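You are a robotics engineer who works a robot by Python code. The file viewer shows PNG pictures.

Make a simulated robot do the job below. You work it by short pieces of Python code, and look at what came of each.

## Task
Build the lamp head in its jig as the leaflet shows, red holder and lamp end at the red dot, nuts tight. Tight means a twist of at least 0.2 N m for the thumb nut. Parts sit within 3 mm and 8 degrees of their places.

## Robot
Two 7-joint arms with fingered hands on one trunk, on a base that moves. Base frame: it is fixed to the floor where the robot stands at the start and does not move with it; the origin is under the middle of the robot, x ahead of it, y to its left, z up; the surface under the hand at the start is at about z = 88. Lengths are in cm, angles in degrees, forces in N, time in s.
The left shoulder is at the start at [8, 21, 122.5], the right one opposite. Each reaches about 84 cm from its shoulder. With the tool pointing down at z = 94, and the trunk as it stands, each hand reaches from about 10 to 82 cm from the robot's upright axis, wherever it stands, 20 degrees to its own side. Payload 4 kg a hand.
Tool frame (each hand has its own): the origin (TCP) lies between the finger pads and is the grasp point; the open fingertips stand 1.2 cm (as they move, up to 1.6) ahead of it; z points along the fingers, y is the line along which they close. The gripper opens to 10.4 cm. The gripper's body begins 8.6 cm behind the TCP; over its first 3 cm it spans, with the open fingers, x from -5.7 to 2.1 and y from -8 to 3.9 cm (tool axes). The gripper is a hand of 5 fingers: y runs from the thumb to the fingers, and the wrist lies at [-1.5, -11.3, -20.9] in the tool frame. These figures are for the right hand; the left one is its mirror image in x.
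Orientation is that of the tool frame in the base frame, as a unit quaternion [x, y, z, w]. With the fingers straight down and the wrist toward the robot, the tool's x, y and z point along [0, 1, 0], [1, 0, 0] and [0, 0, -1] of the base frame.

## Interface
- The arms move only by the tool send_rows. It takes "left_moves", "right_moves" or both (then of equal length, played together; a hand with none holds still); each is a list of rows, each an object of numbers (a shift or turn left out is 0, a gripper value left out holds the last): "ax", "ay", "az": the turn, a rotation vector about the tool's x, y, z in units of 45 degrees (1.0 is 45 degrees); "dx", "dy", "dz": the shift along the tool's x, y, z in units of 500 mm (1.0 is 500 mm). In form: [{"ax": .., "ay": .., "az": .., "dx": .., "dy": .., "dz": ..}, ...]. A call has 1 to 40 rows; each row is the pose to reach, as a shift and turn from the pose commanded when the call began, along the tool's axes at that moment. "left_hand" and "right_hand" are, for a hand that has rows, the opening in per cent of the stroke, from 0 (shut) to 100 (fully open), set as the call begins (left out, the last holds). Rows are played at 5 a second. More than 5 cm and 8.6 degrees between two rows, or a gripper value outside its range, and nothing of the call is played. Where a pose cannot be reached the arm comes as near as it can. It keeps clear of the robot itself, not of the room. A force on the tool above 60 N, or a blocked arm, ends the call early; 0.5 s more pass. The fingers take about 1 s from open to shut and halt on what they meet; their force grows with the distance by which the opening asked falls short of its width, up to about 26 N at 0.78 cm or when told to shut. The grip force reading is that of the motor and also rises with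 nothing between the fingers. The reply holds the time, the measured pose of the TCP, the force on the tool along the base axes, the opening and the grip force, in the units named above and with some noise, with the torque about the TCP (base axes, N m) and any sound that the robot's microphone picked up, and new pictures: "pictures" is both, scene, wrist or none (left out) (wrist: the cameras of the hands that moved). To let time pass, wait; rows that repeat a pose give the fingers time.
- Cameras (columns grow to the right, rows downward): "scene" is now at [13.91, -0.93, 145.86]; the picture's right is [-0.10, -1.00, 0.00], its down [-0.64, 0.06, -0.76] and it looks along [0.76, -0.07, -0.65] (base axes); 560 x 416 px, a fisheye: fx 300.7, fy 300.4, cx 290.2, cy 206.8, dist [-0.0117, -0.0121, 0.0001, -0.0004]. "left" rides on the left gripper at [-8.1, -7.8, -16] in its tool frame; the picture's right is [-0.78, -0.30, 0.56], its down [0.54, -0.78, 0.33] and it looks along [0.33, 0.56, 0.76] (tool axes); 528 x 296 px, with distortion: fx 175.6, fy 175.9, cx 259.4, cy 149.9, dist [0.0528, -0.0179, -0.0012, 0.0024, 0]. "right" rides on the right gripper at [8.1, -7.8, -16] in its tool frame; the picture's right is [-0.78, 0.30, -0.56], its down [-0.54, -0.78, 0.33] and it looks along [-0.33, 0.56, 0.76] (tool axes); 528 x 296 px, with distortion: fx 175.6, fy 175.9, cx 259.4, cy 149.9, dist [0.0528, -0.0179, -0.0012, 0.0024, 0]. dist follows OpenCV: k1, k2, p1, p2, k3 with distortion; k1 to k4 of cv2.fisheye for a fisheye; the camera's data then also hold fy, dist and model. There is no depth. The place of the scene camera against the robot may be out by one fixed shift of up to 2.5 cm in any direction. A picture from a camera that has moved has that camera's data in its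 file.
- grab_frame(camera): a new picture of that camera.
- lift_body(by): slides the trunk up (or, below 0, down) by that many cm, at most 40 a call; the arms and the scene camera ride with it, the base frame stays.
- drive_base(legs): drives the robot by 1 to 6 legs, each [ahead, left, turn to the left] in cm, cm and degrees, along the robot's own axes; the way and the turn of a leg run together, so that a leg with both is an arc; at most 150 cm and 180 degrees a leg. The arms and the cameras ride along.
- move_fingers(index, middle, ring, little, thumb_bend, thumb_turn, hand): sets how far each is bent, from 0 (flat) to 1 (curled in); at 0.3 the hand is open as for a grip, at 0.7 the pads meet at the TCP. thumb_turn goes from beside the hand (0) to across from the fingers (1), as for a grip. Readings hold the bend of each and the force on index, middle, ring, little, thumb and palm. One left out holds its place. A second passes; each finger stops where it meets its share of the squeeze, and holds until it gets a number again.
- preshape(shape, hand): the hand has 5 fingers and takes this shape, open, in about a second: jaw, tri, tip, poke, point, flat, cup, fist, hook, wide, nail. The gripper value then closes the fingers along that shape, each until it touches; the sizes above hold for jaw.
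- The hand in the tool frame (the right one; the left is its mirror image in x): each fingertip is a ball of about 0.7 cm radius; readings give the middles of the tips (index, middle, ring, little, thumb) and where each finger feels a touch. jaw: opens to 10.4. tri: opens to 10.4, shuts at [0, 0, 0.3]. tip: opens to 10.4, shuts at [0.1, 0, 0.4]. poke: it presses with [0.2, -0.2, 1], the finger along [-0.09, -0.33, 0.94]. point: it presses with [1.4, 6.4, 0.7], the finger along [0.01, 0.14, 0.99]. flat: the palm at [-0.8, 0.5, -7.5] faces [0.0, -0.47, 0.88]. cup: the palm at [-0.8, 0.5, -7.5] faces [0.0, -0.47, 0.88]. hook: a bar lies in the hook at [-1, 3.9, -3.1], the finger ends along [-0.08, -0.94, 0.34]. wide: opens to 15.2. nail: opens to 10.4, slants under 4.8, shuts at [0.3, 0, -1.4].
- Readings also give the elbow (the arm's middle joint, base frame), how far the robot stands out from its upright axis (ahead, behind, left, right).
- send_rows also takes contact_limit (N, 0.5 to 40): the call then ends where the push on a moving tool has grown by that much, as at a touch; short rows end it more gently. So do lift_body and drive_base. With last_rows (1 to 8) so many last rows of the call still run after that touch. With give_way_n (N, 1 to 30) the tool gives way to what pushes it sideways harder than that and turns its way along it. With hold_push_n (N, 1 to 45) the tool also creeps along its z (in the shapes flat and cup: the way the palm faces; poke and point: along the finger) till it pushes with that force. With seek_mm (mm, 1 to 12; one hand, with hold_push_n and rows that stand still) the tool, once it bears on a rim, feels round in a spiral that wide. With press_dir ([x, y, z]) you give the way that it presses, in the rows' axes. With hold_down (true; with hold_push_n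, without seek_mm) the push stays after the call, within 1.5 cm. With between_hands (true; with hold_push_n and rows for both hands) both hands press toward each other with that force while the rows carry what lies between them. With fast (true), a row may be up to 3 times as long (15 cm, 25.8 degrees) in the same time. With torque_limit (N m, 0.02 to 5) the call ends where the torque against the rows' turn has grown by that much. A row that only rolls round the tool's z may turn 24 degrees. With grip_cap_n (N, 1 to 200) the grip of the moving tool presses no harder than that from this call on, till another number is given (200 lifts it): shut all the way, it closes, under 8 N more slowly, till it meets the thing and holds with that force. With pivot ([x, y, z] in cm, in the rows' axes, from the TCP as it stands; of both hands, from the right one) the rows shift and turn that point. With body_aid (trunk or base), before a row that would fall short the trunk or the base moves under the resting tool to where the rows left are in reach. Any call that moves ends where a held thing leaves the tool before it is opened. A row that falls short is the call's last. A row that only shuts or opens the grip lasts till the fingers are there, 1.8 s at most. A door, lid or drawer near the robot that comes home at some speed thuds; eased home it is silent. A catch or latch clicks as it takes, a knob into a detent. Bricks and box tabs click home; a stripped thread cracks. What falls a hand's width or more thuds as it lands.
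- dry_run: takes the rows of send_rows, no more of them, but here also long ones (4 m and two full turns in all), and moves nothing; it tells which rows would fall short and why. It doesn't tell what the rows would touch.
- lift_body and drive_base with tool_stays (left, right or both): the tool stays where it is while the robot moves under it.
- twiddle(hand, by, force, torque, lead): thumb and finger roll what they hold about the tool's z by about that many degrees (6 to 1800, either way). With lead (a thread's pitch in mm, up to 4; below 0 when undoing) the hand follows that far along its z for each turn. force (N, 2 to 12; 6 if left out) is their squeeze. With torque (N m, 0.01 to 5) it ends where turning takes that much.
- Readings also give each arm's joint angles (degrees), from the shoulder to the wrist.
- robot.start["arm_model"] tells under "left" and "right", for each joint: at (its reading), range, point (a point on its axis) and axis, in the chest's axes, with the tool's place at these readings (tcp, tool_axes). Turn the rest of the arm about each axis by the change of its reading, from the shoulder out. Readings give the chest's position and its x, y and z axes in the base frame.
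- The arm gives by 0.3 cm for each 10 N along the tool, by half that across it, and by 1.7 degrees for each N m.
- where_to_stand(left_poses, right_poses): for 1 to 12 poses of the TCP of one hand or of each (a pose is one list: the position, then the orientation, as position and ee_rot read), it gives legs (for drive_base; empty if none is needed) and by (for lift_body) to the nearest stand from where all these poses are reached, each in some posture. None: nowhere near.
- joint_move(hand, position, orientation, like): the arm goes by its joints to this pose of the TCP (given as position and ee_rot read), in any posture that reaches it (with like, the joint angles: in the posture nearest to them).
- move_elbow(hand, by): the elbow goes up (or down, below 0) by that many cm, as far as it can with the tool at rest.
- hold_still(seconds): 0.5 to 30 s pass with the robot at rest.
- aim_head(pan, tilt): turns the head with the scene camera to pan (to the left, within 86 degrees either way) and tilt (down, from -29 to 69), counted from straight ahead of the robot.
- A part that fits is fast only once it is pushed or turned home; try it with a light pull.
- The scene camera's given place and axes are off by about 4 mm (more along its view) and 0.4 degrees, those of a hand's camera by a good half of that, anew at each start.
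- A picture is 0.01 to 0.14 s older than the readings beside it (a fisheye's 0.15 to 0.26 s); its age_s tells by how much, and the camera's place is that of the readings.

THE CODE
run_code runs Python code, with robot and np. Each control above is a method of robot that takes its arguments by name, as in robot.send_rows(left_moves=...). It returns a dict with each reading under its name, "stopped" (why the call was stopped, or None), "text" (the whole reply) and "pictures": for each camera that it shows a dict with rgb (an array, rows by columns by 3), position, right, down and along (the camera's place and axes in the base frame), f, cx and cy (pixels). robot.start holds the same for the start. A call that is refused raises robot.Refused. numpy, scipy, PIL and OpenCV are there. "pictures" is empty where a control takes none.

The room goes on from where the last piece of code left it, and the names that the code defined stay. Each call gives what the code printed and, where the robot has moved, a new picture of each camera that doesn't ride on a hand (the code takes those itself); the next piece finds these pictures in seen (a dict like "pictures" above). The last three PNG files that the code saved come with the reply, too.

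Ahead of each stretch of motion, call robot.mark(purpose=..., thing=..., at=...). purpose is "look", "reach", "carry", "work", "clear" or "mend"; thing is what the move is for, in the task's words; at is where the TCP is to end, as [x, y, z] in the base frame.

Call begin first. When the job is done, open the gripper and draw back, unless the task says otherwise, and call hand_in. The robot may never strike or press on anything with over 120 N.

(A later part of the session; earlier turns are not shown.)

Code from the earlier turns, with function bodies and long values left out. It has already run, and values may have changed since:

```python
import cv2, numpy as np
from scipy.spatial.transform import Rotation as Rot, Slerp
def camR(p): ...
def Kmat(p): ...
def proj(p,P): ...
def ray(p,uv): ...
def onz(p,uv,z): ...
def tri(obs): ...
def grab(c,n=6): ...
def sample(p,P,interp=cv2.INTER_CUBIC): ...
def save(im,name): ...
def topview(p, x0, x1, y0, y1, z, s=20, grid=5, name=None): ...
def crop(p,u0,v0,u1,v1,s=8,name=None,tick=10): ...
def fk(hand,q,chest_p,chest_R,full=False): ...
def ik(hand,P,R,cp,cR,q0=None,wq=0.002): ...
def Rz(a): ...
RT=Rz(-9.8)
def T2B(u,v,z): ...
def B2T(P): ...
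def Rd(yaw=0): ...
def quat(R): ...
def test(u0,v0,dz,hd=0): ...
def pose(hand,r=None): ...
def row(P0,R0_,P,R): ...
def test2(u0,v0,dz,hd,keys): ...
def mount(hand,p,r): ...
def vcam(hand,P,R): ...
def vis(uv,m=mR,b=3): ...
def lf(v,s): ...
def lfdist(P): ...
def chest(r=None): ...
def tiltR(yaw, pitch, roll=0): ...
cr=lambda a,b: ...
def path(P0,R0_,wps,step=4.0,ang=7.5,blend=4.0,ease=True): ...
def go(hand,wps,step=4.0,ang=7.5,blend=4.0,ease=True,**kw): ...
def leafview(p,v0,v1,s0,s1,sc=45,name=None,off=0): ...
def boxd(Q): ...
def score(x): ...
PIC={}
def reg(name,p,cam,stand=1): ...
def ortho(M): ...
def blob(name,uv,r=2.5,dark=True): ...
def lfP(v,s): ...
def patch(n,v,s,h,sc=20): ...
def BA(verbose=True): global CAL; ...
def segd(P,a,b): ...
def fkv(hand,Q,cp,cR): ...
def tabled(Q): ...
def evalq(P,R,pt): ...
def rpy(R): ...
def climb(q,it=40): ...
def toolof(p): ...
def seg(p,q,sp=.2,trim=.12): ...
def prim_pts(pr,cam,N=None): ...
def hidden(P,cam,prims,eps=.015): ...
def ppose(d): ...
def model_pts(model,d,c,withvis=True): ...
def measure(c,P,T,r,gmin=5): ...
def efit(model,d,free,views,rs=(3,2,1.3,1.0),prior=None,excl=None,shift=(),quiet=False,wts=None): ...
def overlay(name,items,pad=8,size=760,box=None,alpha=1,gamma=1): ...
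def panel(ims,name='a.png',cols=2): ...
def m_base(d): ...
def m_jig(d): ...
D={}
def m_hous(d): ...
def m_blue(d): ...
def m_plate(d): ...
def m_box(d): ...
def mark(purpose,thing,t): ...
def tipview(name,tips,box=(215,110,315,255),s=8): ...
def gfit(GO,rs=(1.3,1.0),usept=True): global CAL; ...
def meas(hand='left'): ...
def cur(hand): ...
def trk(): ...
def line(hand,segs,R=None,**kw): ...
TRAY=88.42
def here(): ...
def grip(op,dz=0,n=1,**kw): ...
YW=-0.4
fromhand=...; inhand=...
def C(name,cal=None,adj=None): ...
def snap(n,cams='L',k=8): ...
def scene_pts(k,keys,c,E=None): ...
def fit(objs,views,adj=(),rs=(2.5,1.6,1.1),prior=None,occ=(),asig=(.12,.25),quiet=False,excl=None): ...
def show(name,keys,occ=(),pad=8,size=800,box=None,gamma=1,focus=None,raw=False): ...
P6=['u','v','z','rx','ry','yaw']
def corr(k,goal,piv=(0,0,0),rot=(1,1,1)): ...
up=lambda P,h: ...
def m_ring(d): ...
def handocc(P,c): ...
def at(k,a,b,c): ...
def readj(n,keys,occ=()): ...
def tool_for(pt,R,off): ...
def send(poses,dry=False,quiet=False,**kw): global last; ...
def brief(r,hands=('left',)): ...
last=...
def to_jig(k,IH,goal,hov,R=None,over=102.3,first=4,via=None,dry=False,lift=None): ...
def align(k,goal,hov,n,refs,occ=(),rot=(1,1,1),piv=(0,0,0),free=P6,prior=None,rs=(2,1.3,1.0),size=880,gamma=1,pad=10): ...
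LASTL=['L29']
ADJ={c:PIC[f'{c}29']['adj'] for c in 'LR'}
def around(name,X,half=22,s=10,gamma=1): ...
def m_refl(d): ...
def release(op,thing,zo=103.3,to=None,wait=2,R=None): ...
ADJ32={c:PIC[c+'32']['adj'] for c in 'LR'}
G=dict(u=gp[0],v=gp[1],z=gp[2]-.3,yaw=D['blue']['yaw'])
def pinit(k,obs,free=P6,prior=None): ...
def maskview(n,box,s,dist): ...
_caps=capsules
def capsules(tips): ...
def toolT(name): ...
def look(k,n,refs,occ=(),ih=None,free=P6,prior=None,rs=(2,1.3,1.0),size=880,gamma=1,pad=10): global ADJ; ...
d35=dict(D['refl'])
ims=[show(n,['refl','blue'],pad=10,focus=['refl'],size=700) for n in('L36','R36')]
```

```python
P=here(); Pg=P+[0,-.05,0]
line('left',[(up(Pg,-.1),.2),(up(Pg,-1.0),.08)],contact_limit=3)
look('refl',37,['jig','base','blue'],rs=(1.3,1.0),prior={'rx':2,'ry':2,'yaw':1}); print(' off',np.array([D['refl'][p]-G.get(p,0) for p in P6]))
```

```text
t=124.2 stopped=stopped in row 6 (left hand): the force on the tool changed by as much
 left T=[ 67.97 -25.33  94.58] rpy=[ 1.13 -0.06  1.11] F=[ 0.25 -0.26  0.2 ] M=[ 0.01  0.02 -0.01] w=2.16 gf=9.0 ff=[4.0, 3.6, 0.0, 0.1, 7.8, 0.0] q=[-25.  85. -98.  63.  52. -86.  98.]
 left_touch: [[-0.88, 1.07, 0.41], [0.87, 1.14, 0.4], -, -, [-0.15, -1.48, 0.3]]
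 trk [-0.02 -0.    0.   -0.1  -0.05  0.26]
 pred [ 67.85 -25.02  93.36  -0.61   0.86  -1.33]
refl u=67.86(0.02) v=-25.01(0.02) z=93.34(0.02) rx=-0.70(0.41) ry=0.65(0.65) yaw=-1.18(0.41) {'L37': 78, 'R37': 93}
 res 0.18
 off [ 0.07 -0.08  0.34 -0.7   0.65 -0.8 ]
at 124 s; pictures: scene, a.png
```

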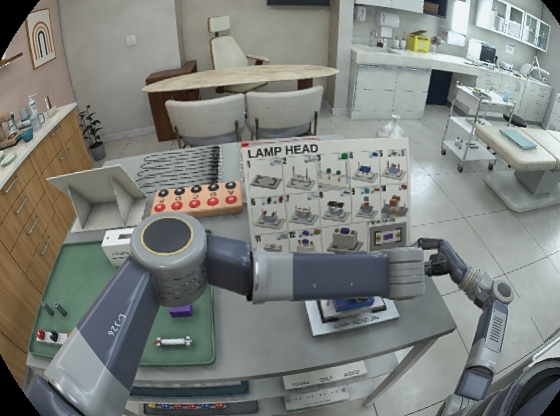

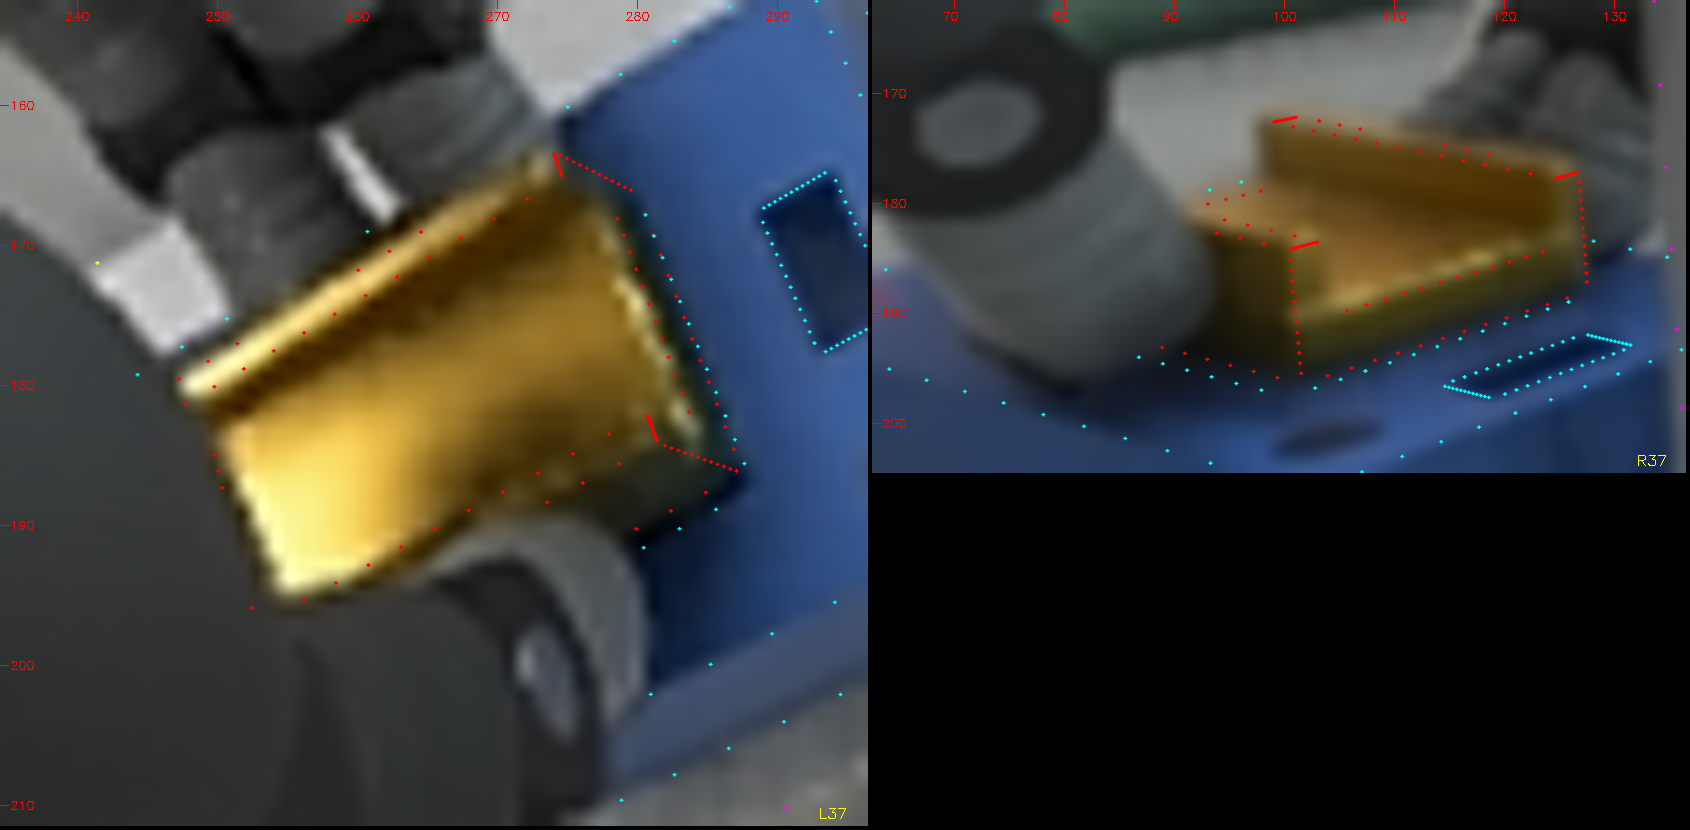

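```python
P0,Rr=cur('left'); Rn=Rz(.7)@Rr; Pn=P0+T2B(-.08,.09,0)
send({'left':[((P0+Pn)/2,Rn)]+[(Pn,Rn)]*7},hold_push_n=2)
look('refl',38,['jig','base','blue'],rs=(1.3,1.0),prior={'rx':2,'ry':2,'yaw':1}); print(' off',np.array([D['refl'][p]-G.get(p,0) for p in P6]))
```

```text
t=125.9 stopped=no
 left T=[ 68.   -25.23  94.56] rpy=[ 1.14 -0.04  1.45] F=[0.21 0.54 2.  ] M=[-0.02 -0.01  0.03] w=2.16 gf=8.9 ff=[4.8, 3.9, 0.0, 0.0, 9.6, 0.1] q=[-25.  85. -98.  63.  52. -86.  99.]
 left_mean force: [0.77, -0.5, 1.97] | left_touch: [[-0.95, 1.22, 0.56], [0.9, 1.13, 0.45], -, -, [-0.11, -1.57, 0.41]]
 pred [ 67.8  -24.91  93.32  -0.69   0.7   -0.66]
refl u=67.84(0.02) v=-24.92(0.02) z=93.31(0.02) rx=-1.10(0.45) ry=0.23(0.76) yaw=-1.29(0.41) {'L38': 80, 'R38': 89}
 res 0.19
 off [ 0.04  0.01  0.31 -1.1   0.23 -0.91]
at 126 s; pictures: scene, a.png
```

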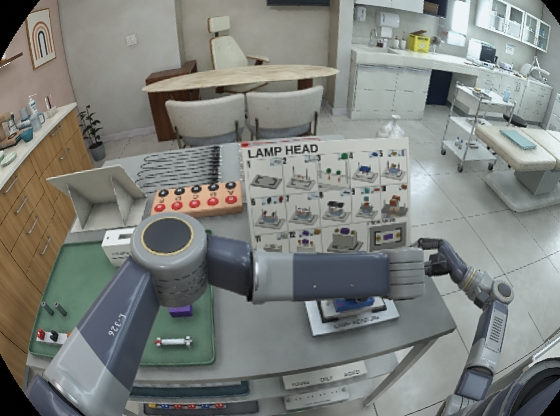

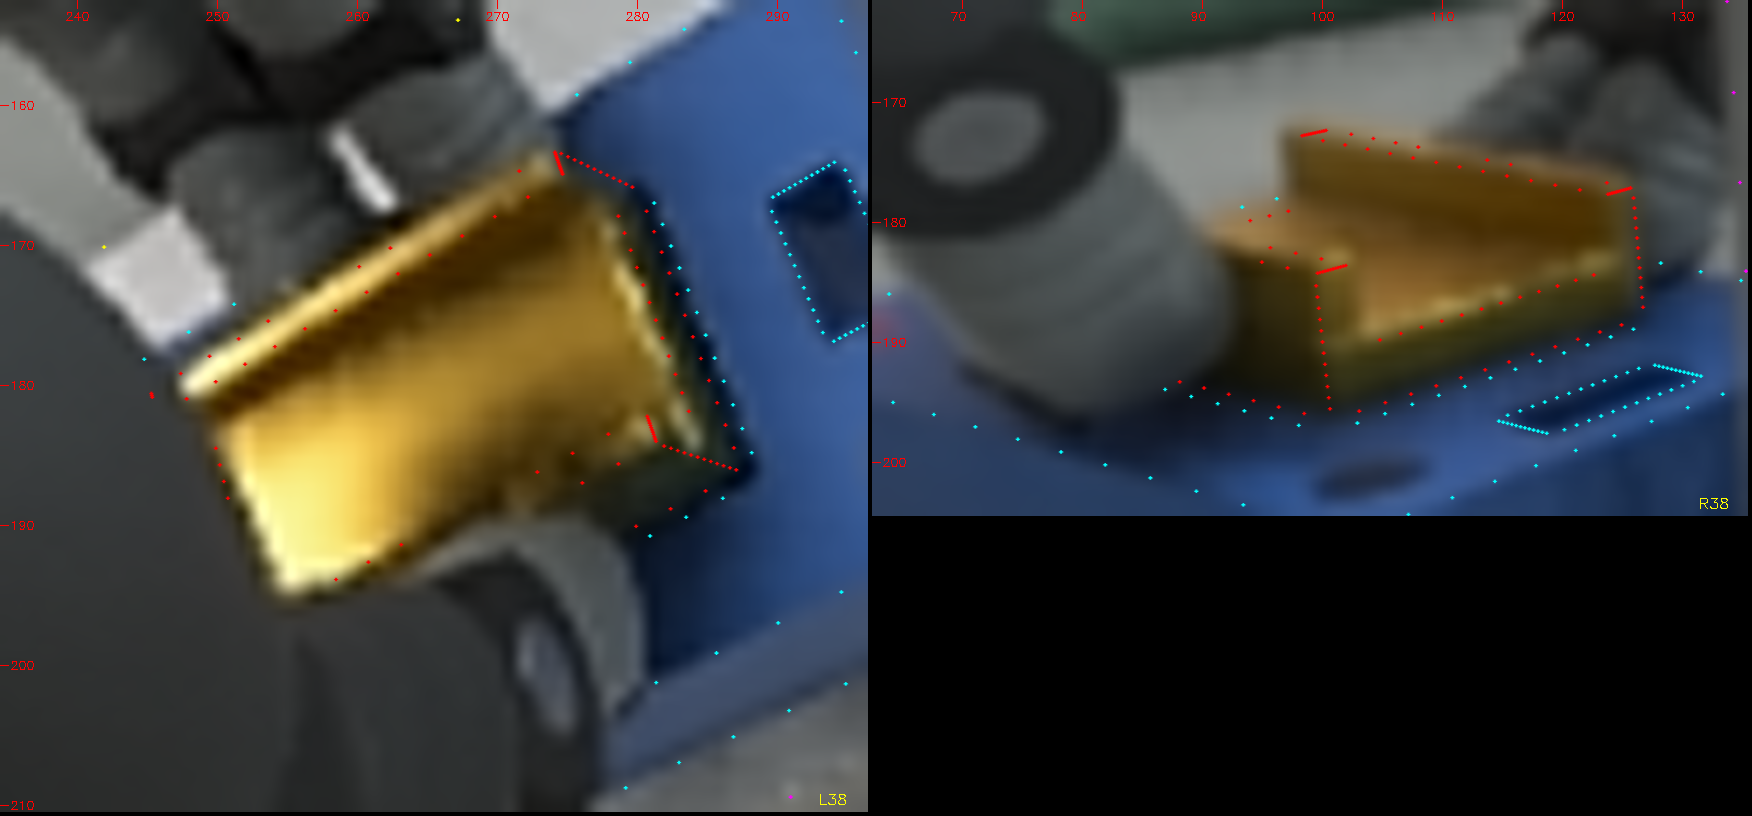

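```python
P0,Rr=cur('left'); mark('clear','reflector',up(B2T(P0),4))
send({'left':[(P0+[0,0,.08],Rr)]*3+path(P0+[0,0,.08],Rr,[(P0+[0,0,3.5],Rr)],step=2)},left_hand=40)
snap(39,'LR',10); D['refl'].update(G,rx=0,ry=0); readj(39,['jig','base','blue'],['refl']); LASTL[0]='L39'
fit({'refl':P6},['L39','R39'],occ=['base','blue'],rs=(2,1.3,1.0),prior={'rx':4,'ry':4,'yaw':2}); print(' off',np.array([D['refl'][p]-G.get(p,0) for p in P6]))
panel([show(n,['refl','blue'],pad=10,focus=['refl'],size=700,raw=r) for r in(0,1) for n in('L39','R39')])
```

```text
t=128.5 stopped=no
 left T=[ 68.1  -25.38  97.96] rpy=[ 1.14 -0.12  1.47] F=[0.54 0.4  0.  ] M=[-0.01  0.03  0.01] w=4.31 gf=0.1 ff=[0.0, 0.1, 0.1, 0.2, 0.1, 0.0] q=[-25.  88. -95.  64.  54. -90.  97.]
refl u=67.76(0.01) v=-24.91(0.02) z=92.97(0.01) rx=0.76(0.22) ry=0.79(0.44) yaw=0.01(0.38) {'L39': 85, 'R39': 125}
 res 0.2
 off [-0.03  0.02 -0.03  0.76  0.79  0.38]
at 129 s; pictures: scene, a.png
```

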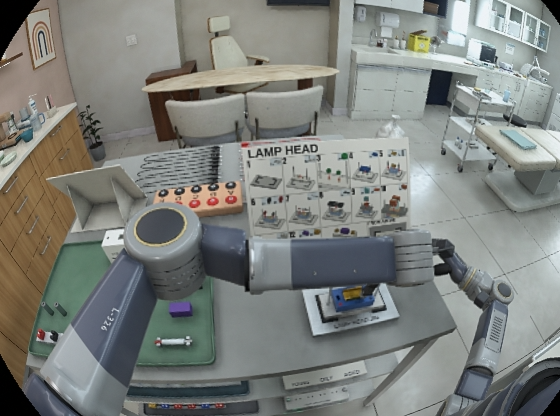

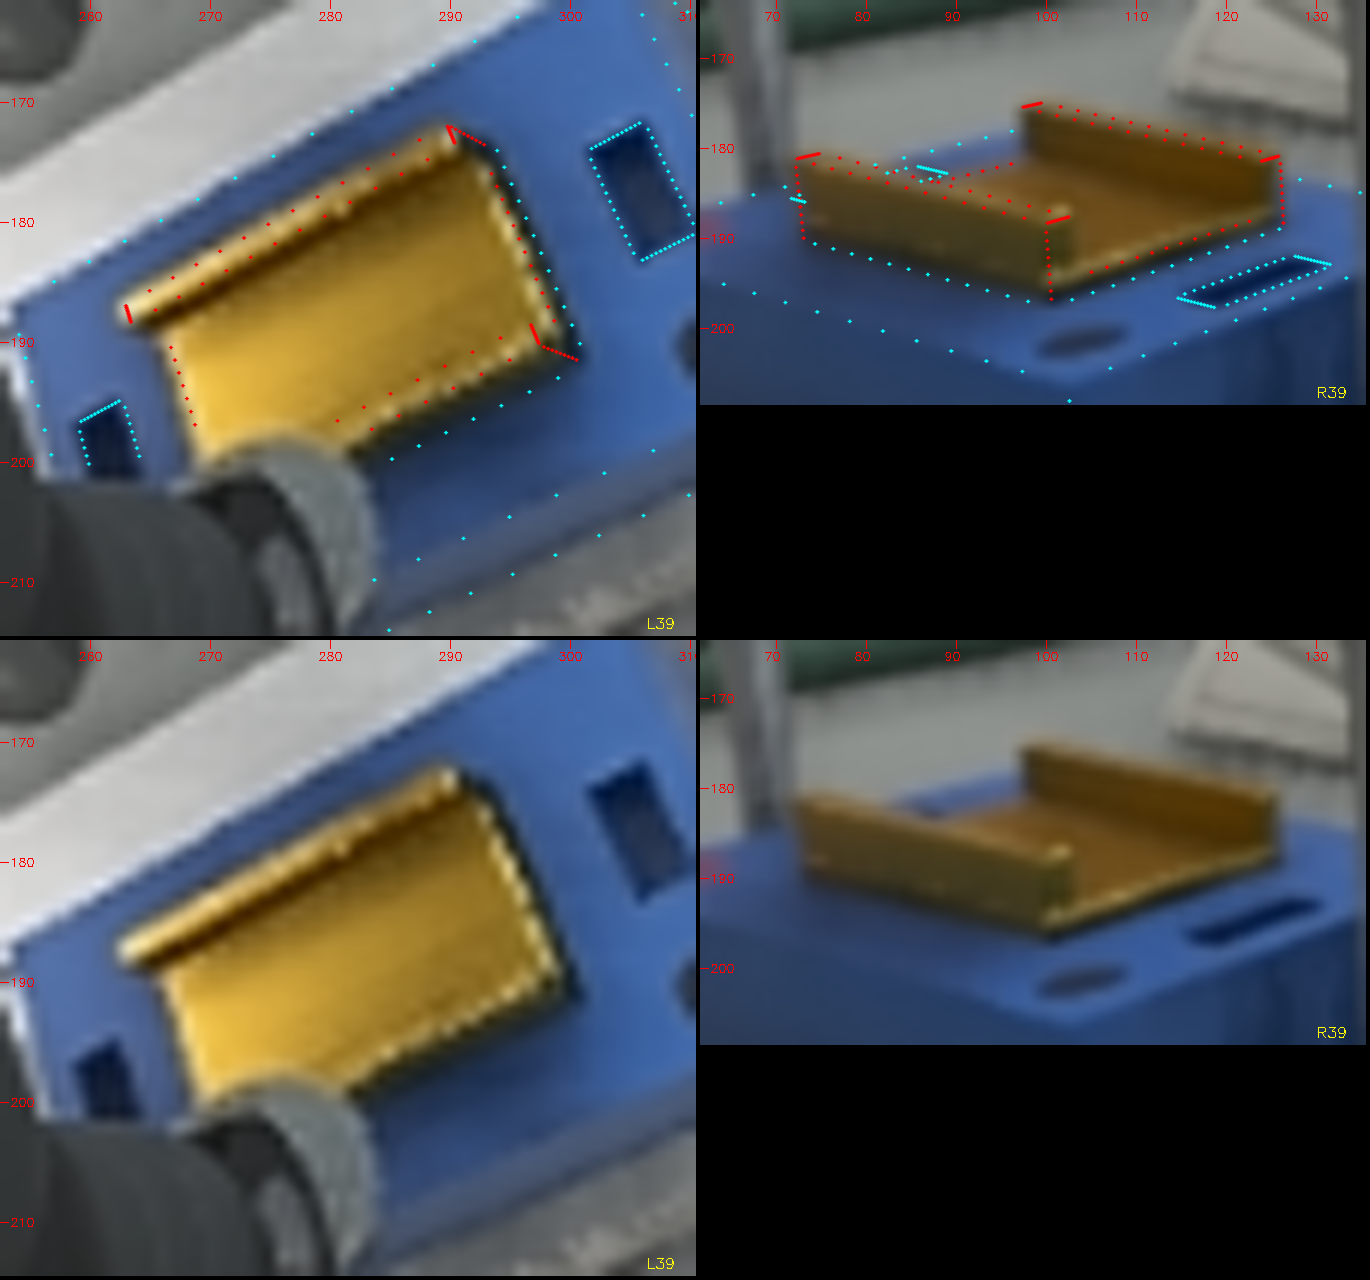

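```python
def reach(thing,Pk,op,hov=0,R=None,zo=103.3,via=None,appr=5):
    R=Rd(YW) if R is None else R; P0,Rr=cur('left'); P=B2T(P0); mark('reach',thing,Pk); zo=max(zo,P[2])
    wp=([(T2B(P[0],P[1],zo),Rr)] if P[2]<zo-.5 else [])+[(T2B(max(P[0],68),-8,zo),Rd(YW))]+(via or [])+[(T2B(Pk[0],Pk[1]-4,max(Pk[2]+appr+2,99)),R),(T2B(*up(Pk,appr)),R),(T2B(*up(Pk,hov)),R)]
    t=go('left',wp,blend=2.5,dry=True)
    if 'short' in t: print(t); return False
    go('left',wp,blend=2.5,left_hand=op); trk(); return True
g=D['sp2']; g.update(z=88.45,R=.75,r=.3); Pk=np.array([g['u']+.1,g['v'],TRAY+3.6+.35])
if reach('spacer',Pk,36,hov=0):
    snap(40,'L',10); fit({'sp2':['u','v','R','r','h']},['L40','S3'],rs=(3,2,1.2,1)); print(last['left_fingertips'],inhand(D['sp2'],'L40')[0])
    panel([show('L40',['sp2'],pad=25),tipview('L40',last['left_fingertips'],box=(225,135,315,225),s=8)])
```

```text
t=134.1 stopped=no
 left T=[72.47 47.3  92.34] rpy=[ 0.09 -0.04 -0.34] F=[ 0.36 -0.34  0.6 ] M=[ 0.02  0.   -0.04] w=3.71 gf=0.0 ff=[0.0, 0.1, 0.0, 0.0, 0.1, 0.1] q=[ 94.  80. -98.  83.  86. -44.  -8.]
 trk [ 0.03 -0.02 -0.03  0.09 -0.04  0.06]
sp2 u=72.28(0.02) v=47.32(0.02) R=0.76(0.01) r=0.32(0.01) h=4.53(0.04) {'L40': 84, 'S3': 71}
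 res 0.12
[[-0.93, 2.5, 0.43], [0.94, 2.6, 0.37], [2.45, -0.65, -5.49], [3.77, -0.83, -6.25], [-0.02, -2.71, 0.27]] [ 0.01 -0.2   3.89]
at 134 s; pictures: scene, a.png
```

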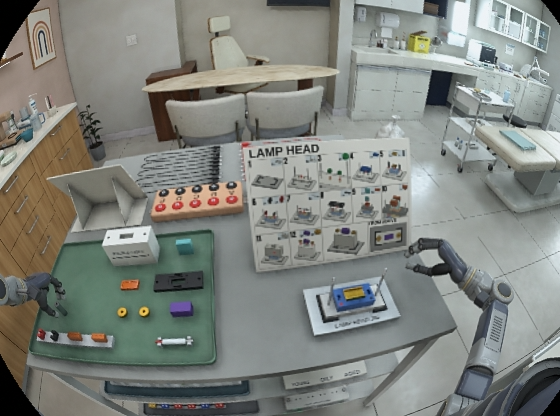

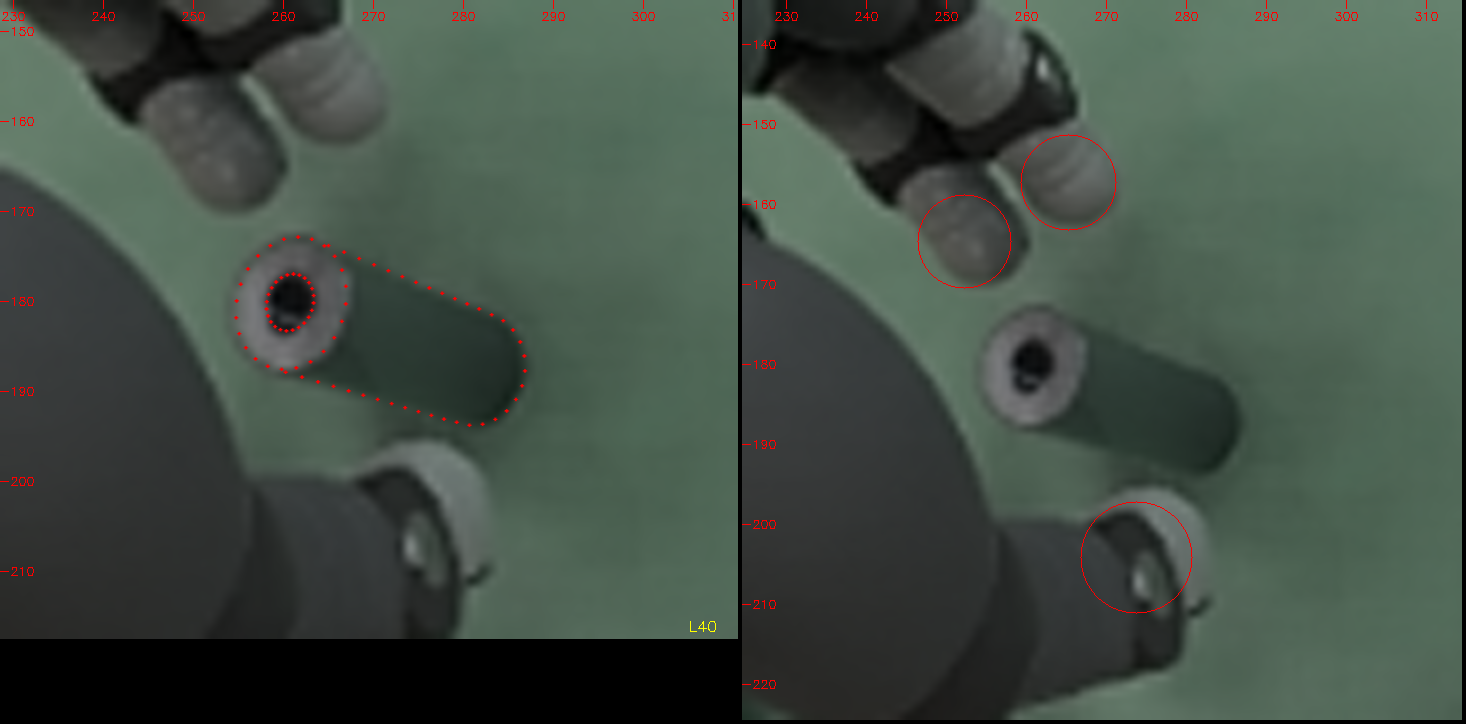

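```python
P=here(); line('left',[(P+[-.15,.05,0],.2)])
grip(0,n=7,grip_cap_n=7); snap(41,'L',8)
D['sp2'].update(rx=0,ry=0); fit({'sp2':['u','v','rx','ry']},['L41'],rs=(2,1.2,1),prior={'rx':3,'ry':3}); IH=inhand(D['sp2'],'L41'); print(IH[0]); panel([show('L41',['sp2'],pad=20,size=500)],'b.png')
stR=at('base',0,-5.5,1.6+9.81); stL=at('base',0,5.5,1.6+9.81); print(stR,stL)
G=dict(u=stR[0],v=stR[1],z=stR[2],yaw=0); mark('carry','spacer',tool_for(stR-[0,0,9.81],Rd(YW),IH[0]))
ADJ=dict(ADJ32)
if last['left_grip_width']>.7 and to_jig('sp2',IH,stR,.8,first=5,via=[(T2B(72,35,103),Rd(YW))]):
    look('sp2',42,['jig','base','blue'],['refl'],ih=IH,rs=(3,2,1.2,1),prior={'yaw':.01},pad=22); print(' off',np.array([D['sp2'][p]-G.get(p,0) for p in P6]))
```

```text
t=134.6 stopped=no
 left T=[72.27 47.31 92.36] rpy=[ 0.06 -0.09 -0.17] F=[ 0.07 -0.39  0.5 ] M=[-0.01  0.03  0.  ] w=3.71 gf=0.0 ff=[0.0, 0.0, 0.0, 0.1, 0.0, 0.2] q=[ 95.  80. -98.  83.  86. -44.  -8.]
 trk [-0.02 -0.06 -0.01  0.06 -0.09  0.23]
t=137.4 stopped=no
 left T=[72.26 47.29 92.37] rpy=[ 0.05 -0.08 -0.18] F=[-0.18 -0.13 -0.4 ] M=[ 0.01 -0.01 -0.04] w=0.56 gf=4.9 ff=[1.5, 4.3, 0.0, 0.0, 4.5, 0.0] q=[ 95.  80. -98.  83.  86. -44.  -8.]
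 left_mean force: [-0.24, -0.12, 0.13] | left_touch: [[-0.35, 0.45, 0.39], [0.55, 1.01, 0.37], -, -, [0.08, -0.44, 0.32]]
 tips [[-0.87, 0.62, 0.39], [0.78, 1.41, 0.39], [2.47, -0.61, -6.42], [3.73, -0.56, -6.91], [-0.11, -1.03, 0.35]]
sp2 u=72.23(0.03) v=47.29(0.03) rx=-0.60(0.55) ry=-0.49(0.56) {'L41': 36}
 res 0.06
[-0.01 -0.03  3.92]
[ 67.71 -30.54 100.9 ] [ 67.79 -19.54 100.9 ]
at 137 s; pictures: scene, b.png
```

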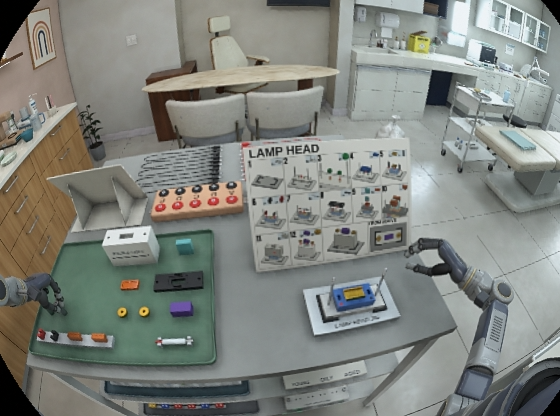

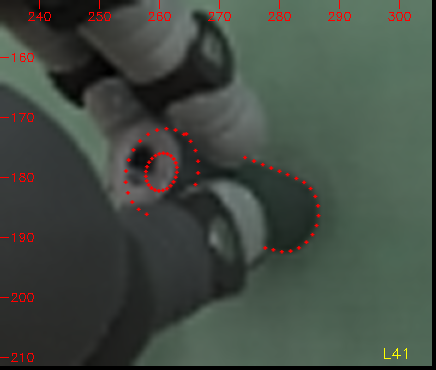

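```python
pinit('sp2',[('L41',(0,0,4.53),(257,177)),('L41',(0,0,0),(281.2,186))],free=['u','v','rx','ry'])
fit({'sp2':['u','v','rx','ry']},['L41'],rs=(1.5,1.2,1),prior={'rx':3,'ry':3}); IH=inhand(D['sp2'],'L41'); print(IH[0]); panel([show('L41',['sp2'],pad=20,size=600)],'b.png')
Rk=RT@Rot.from_euler('xy',[-D['sp2']['rx'],-D['sp2']['ry']],degrees=True).as_matrix()@RT.T@Rd(YW); print(rpy(Rk))
if to_jig('sp2',IH,stR,.8,R=Rk,first=5,via=[(T2B(72,35,103),Rd(YW))]):
    look('sp2',42,['jig','base','blue'],['refl'],ih=IH,rs=(3,2,1.2,1),prior={'yaw':.01},pad=22); print(' off',np.array([D['sp2'][p]-G.get(p,0) for p in P6]))
```

```text
init [72.24 47.26 -4.88  4.94] res 0.03
sp2 u=72.21(0.03) v=47.26(0.03) rx=-5.12(0.44) ry=4.10(0.45) {'L41': 64}
 res 0.09
[-0.04 -0.06  3.92]
[ 5.15 -4.06 -0.4 ]
t=143.5 stopped=no
 left T=[ 67.63 -30.87 105.31] rpy=[ 5.15 -4.11 -0.21] F=[ 0.77 -0.37  0.3 ] M=[-0.02 -0.02  0.  ] w=0.56 gf=4.9 ff=[0.5, 4.7, 0.2, 0.1, 4.8, 0.0] q=[-39.  97. -98.  45.  59. -93.  86.]
 left_touch: [[-0.28, 0.43, 0.35], [0.91, 1.0, 0.39], -, -, [0.25, -0.47, 0.31]]
 trk [ 0.14 -0.02 -0.29 -0.   -0.04  0.19]
 pred [ 67.79 -30.61 101.66   0.11  -0.05   0.55]
sp2 u=67.92(0.03) v=-30.43(0.03) z=101.68(0.02) rx=1.80(0.43) ry=-0.98(0.44) yaw=0.55(0.01) {'L42': 64, 'R42': 33}
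 res 0.13
 off [ 0.21  0.11  0.78  1.8  -0.98  0.55]
at 144 s; pictures: scene, b.png, a.png
```

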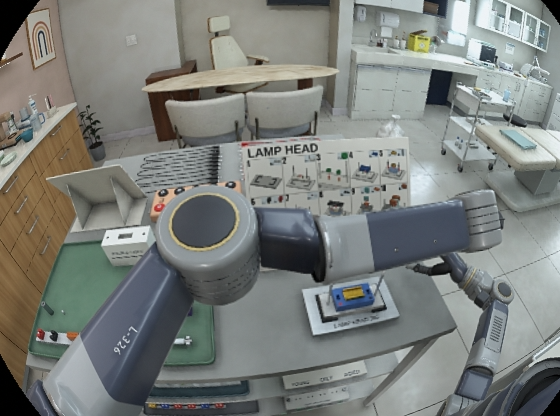

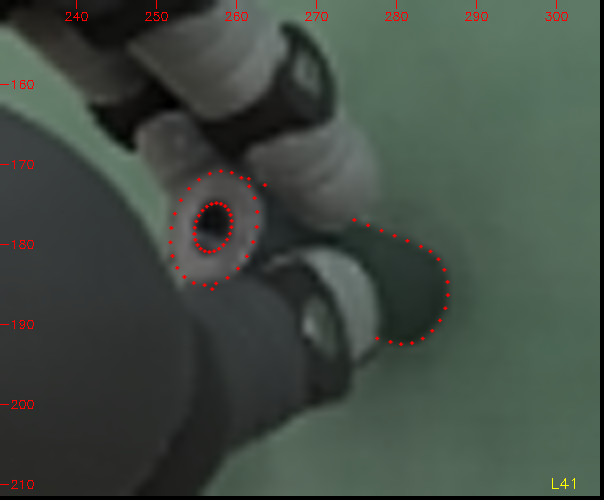

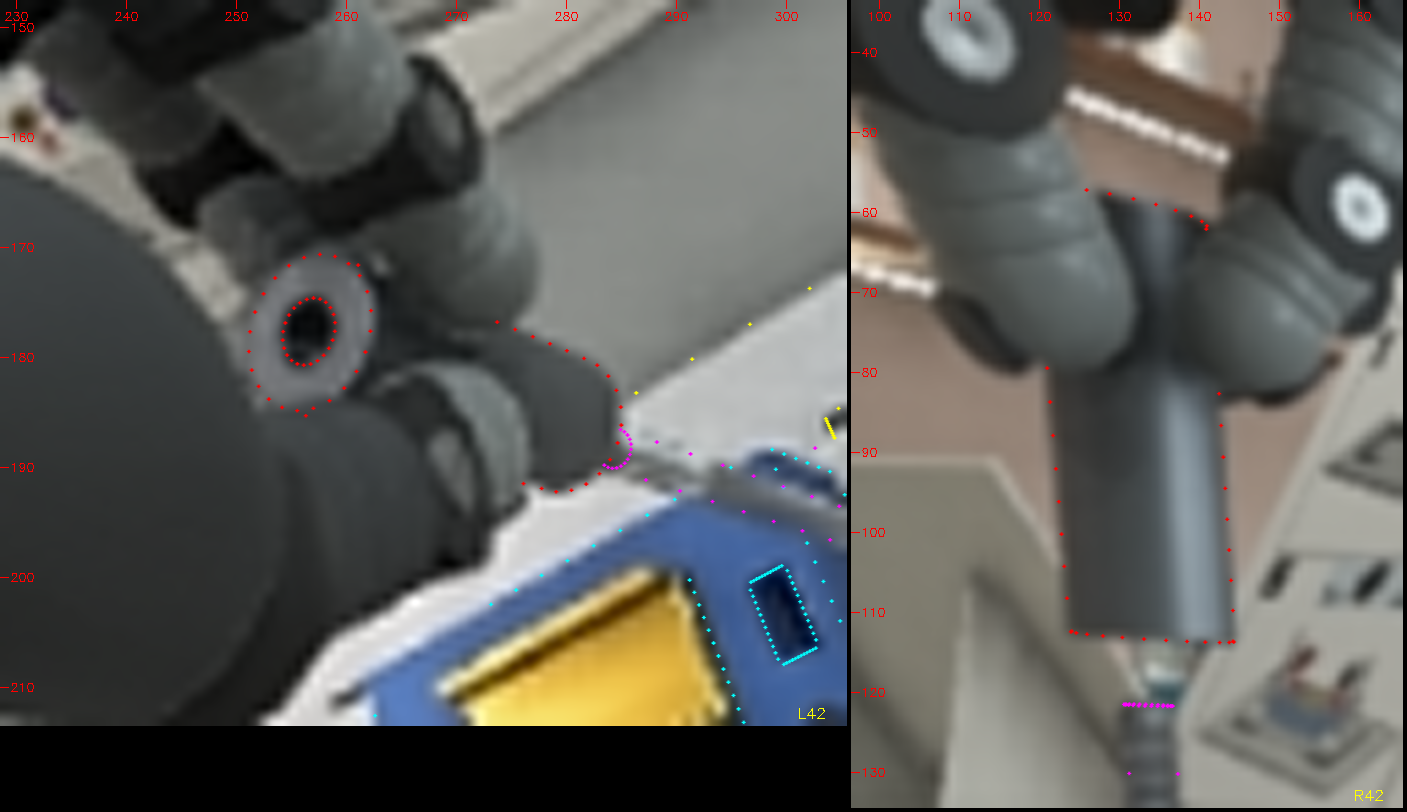

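```python
G['yaw']=D['sp2']['yaw']
align('sp2',G,.3,43,['jig','base','blue'],['refl'],rot=(1,1,0),prior={'yaw':.01},rs=(1.5,1.0),pad=22)
```

```text
shift [-0.21 -0.11 -0.48] turn [-1.81  0.96 -0.  ]
t=144.2 stopped=no
 left T=[ 67.47 -30.91 104.97] rpy=[ 3.56 -3.23 -0.17] F=[ 0.69  0.12 -0.1 ] M=[-0.   -0.03  0.  ] w=0.56 gf=4.7 ff=[0.6, 4.8, 0.0, 0.0, 4.8, 0.1] q=[-38.  96. -97.  47.  59. -92.  88.]
 left_touch: [[-0.26, 0.4, 0.42], [0.8, 1.06, 0.41], -, -, [0.32, -0.41, 0.32]]
 trk [ 0.12 -0.08 -0.17  0.23 -0.12  0.13]
 pred [ 67.73 -30.46 101.23   0.25  -0.11   0.6 ]
sp2 u=67.76(0.02) v=-30.44(0.02) z=101.21(0.02) rx=0.31(0.39) ry=-0.16(0.39) yaw=0.60(0.01) {'L43': 66, 'R43': 27}
 res 0.1
 off [ 0.04  0.09  0.31  0.31 -0.16  0.05]
at 144 s; pictures: scene, a.png
```

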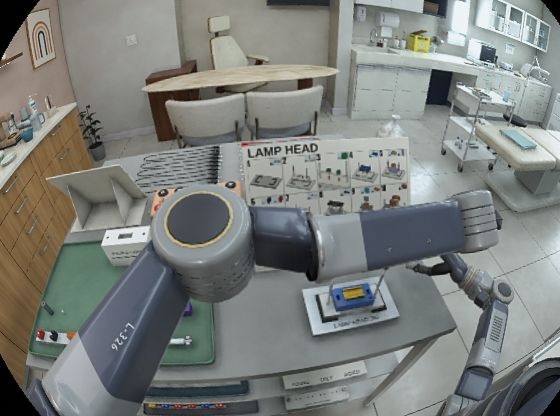

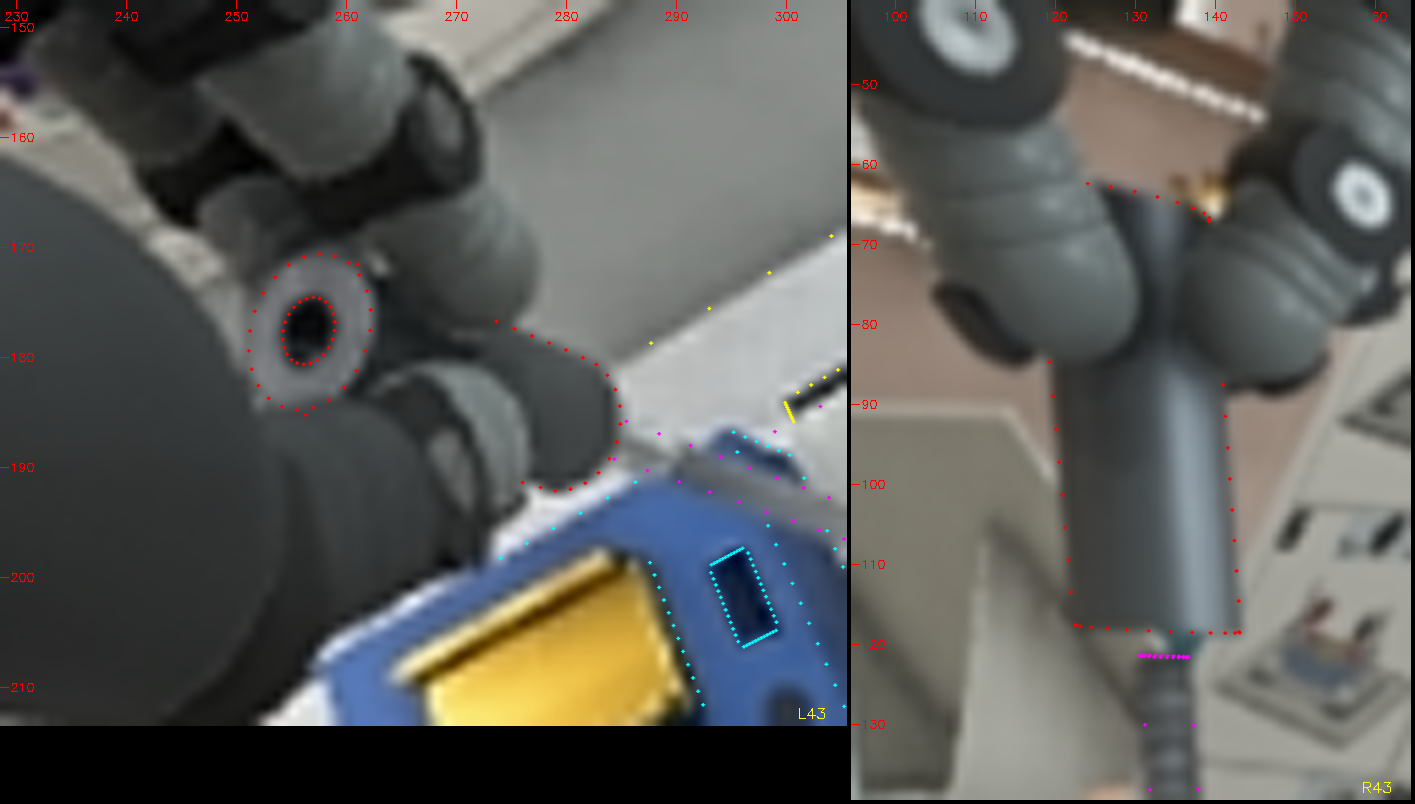

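```python
P=here(); Pg=P+[-.03,-.08,0]
line('left',[(up(Pg,-.1),.2),(up(Pg,-1.0),.1),(up(Pg,-9.3),.48),(up(Pg,-9.9),.15)],contact_limit=2.5)
look('sp2',44,['jig','base','blue'],['refl'],prior={'yaw':.01},rs=(2,1.3,1.0),pad=22); print(' off',np.array([D['sp2'][p]-G.get(p,0) for p in P6]))
```

```text
t=150.9 stopped=no
 left T=[ 67.42 -30.82  95.05] rpy=[ 3.64 -3.23  0.02] F=[ 0.67  0.22 -0.2 ] M=[-0.02  0.01 -0.02] w=0.55 gf=5.1 ff=[0.7, 4.8, 0.0, 0.0, 4.7, 0.1] q=[ -39.   86. -100.   46.   54.  -85.   94.]
 left_touch: [[-0.27, 0.38, 0.39], [0.8, 1.11, 0.41], -, -, [0.2, -0.49, 0.27]]
 trk [ 0.1   0.1  -0.19  0.31 -0.11  0.32]
 pred [ 67.66 -30.44  91.29   0.38  -0.1    0.58]
sp2 u=67.61(0.04) v=-30.54(0.04) z=91.32(0.03) rx=-0.42(0.49) ry=0.24(0.52) yaw=0.58(0.01) {'L44': 54, 'R44': 44}
 res 0.21
 off [-0.11  0.   -9.58 -0.42  0.24  0.03]
at 151 s; pictures: scene, a.png
```

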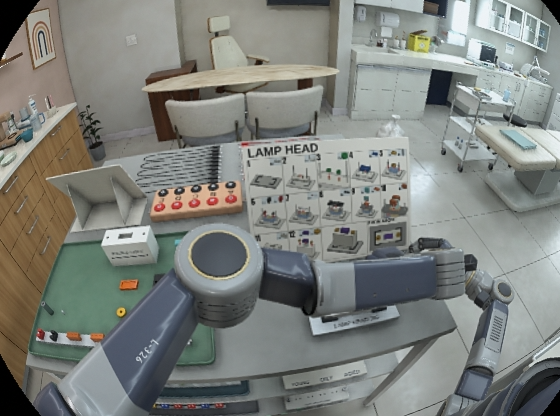

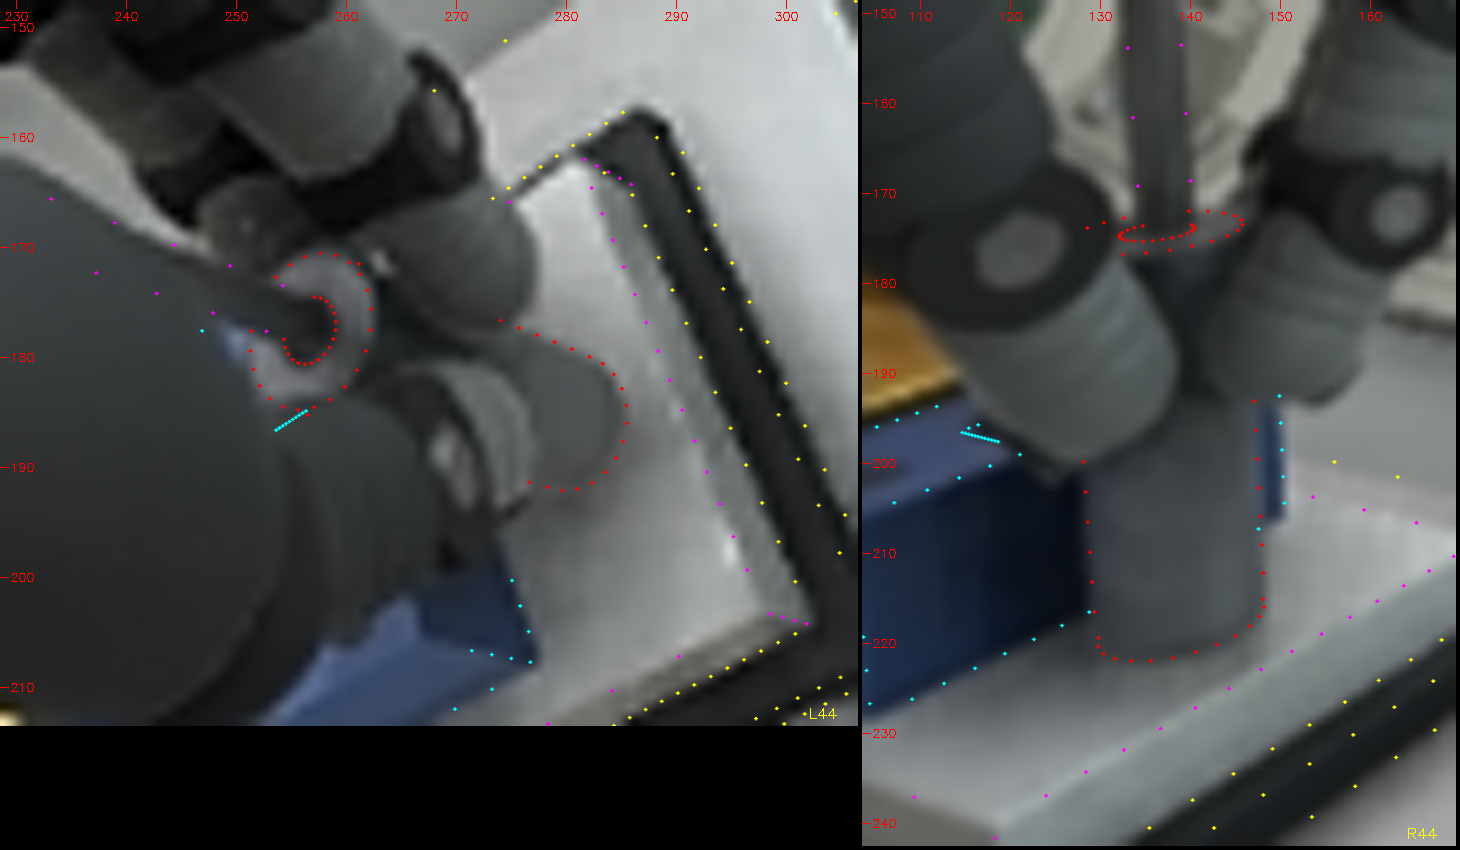

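```python
release(36,'spacer',zo=103.6)
snap(45,'LR',8); readj(45,['jig','base','blue'],['refl','sp2']); D['sp2'].update(z=91.09,rx=0,ry=0); fit({'sp2':['u','v','z']},['L45','R45'],occ=['blue','base'],rs=(2,1.2,1))
panel([show(n,['sp2','blue','base'],pad=15,size=600,focus=['sp2','blue']) for n in('L45','R45')],'b.png')
g=D['sp1']; g.update(u=72.31,v=52.26,z=88.45,R=.76,r=.32,h=4.53); Pk=np.array([g['u']-.05,g['v']-.05,TRAY+3.6+.35])
if reach('spacer',Pk,36,hov=0):
    snap(46,'L',10); fit({'sp1':['u','v']},['L46'],rs=(3,2,1.2,1)); print(inhand(D['sp1'],'L46')[0])
    panel([show('L46',['sp1'],pad=25,size=600)])
```

```text
t=154.4 stopped=no
 left T=[ 67.59 -29.71 103.4 ] rpy=[ 0.36 -0.08 -0.19] F=[ 0.28  0.15 -0.3 ] M=[ 0.03 -0.    0.01] w=3.58 gf=0.1 ff=[0.1, 0.0, 0.1, 0.0, 0.0, 0.1] q=[-32.  95. -96.  54.  60. -89.  91.]
 trk [ 0.27  0.21 -0.2   0.36 -0.08  0.21]
sp2 u=67.74(0.02) v=-30.51(0.02) z=91.18(0.02) {'L45': 73, 'R45': 59}
 res 0.17
t=160.3 stopped=no
 left T=[72.22 52.18 92.47] rpy=[ 0.1  -0.04 -0.29] F=[-0.45  0.23 -0.7 ] M=[ 0.02 -0.01 -0.03] w=3.58 gf=0.0 ff=[0.0, 0.1, 0.0, 0.0, 0.1, 0.0] q=[ 94.  79. -94.  73.  93. -47. -21.]
 trk [-0.04 -0.03  0.1   0.1  -0.04  0.11]
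sp1 u=72.34(0.01) v=52.30(0.01) {'L46': 81}
 res 0.1
[0.12 0.12 4.02]
at 160 s; pictures: scene, b.png, a.png
```

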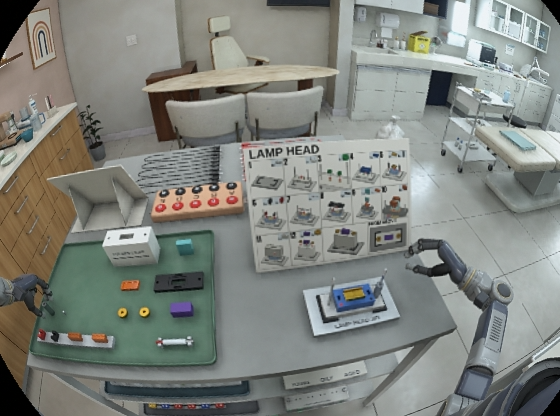

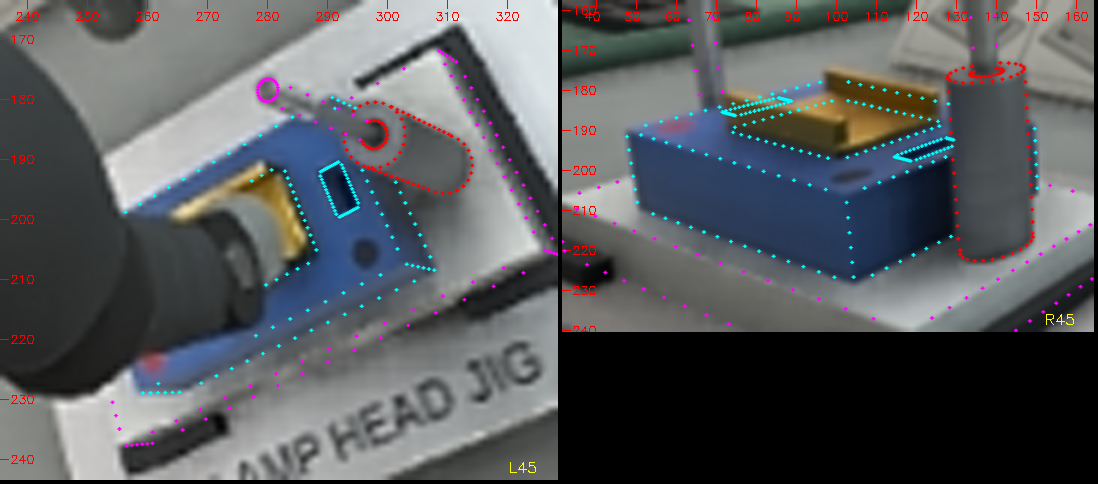

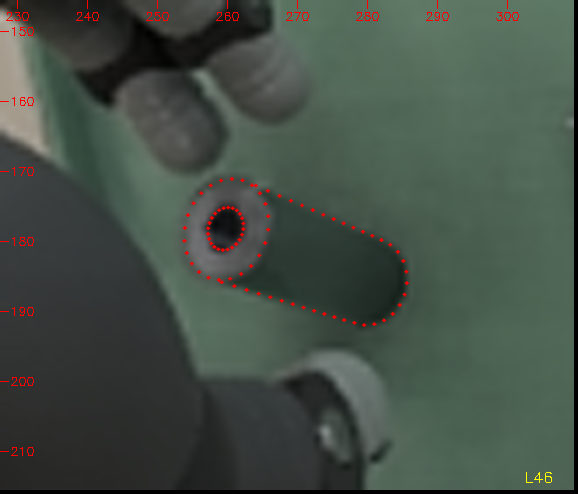

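```python
grip(0,n=7,grip_cap_n=7); snap(47,'L',8)
D['sp1'].update(rx=-3,ry=2); fit({'sp1':['u','v','rx','ry']},['L47'],rs=(3,2,1.2,1),prior={'rx':4,'ry':4}); IH=inhand(D['sp1'],'L47'); print(IH[0]); panel([show('L47',['sp1'],pad=20,size=600)],'b.png')
```

```text
t=162.8 stopped=no
 left T=[72.31 52.25 92.18] rpy=[ 0.15  0.04 -0.33] F=[0.61 0.   0.1 ] M=[ 0.02 -0.01  0.  ] w=0.55 gf=5.3 ff=[1.1, 4.7, 0.0, 0.0, 5.1, 0.0] q=[ 94.  79. -94.  72.  93. -47. -22.]
 left_mean force: [0.13, -0.01, 0.24] | left_touch: [[-0.32, 0.37, 0.48], [0.71, 0.65, 0.55], -, -, [0.22, -0.79, 0.27]]
 tips [[-0.87, 0.69, 0.39], [0.93, 1.11, 0.49], [2.55, -0.62, -6.29], [3.66, -0.68, -6.9], [-0.16, -1.29, 0.3]]
sp1 u=72.25(0.03) v=52.13(0.03) rx=-7.32(0.61) ry=2.88(0.74) {'L47': 44}
 res 0.14
[-0.13 -0.05  3.73]
at 163 s; pictures: scene, b.png
```

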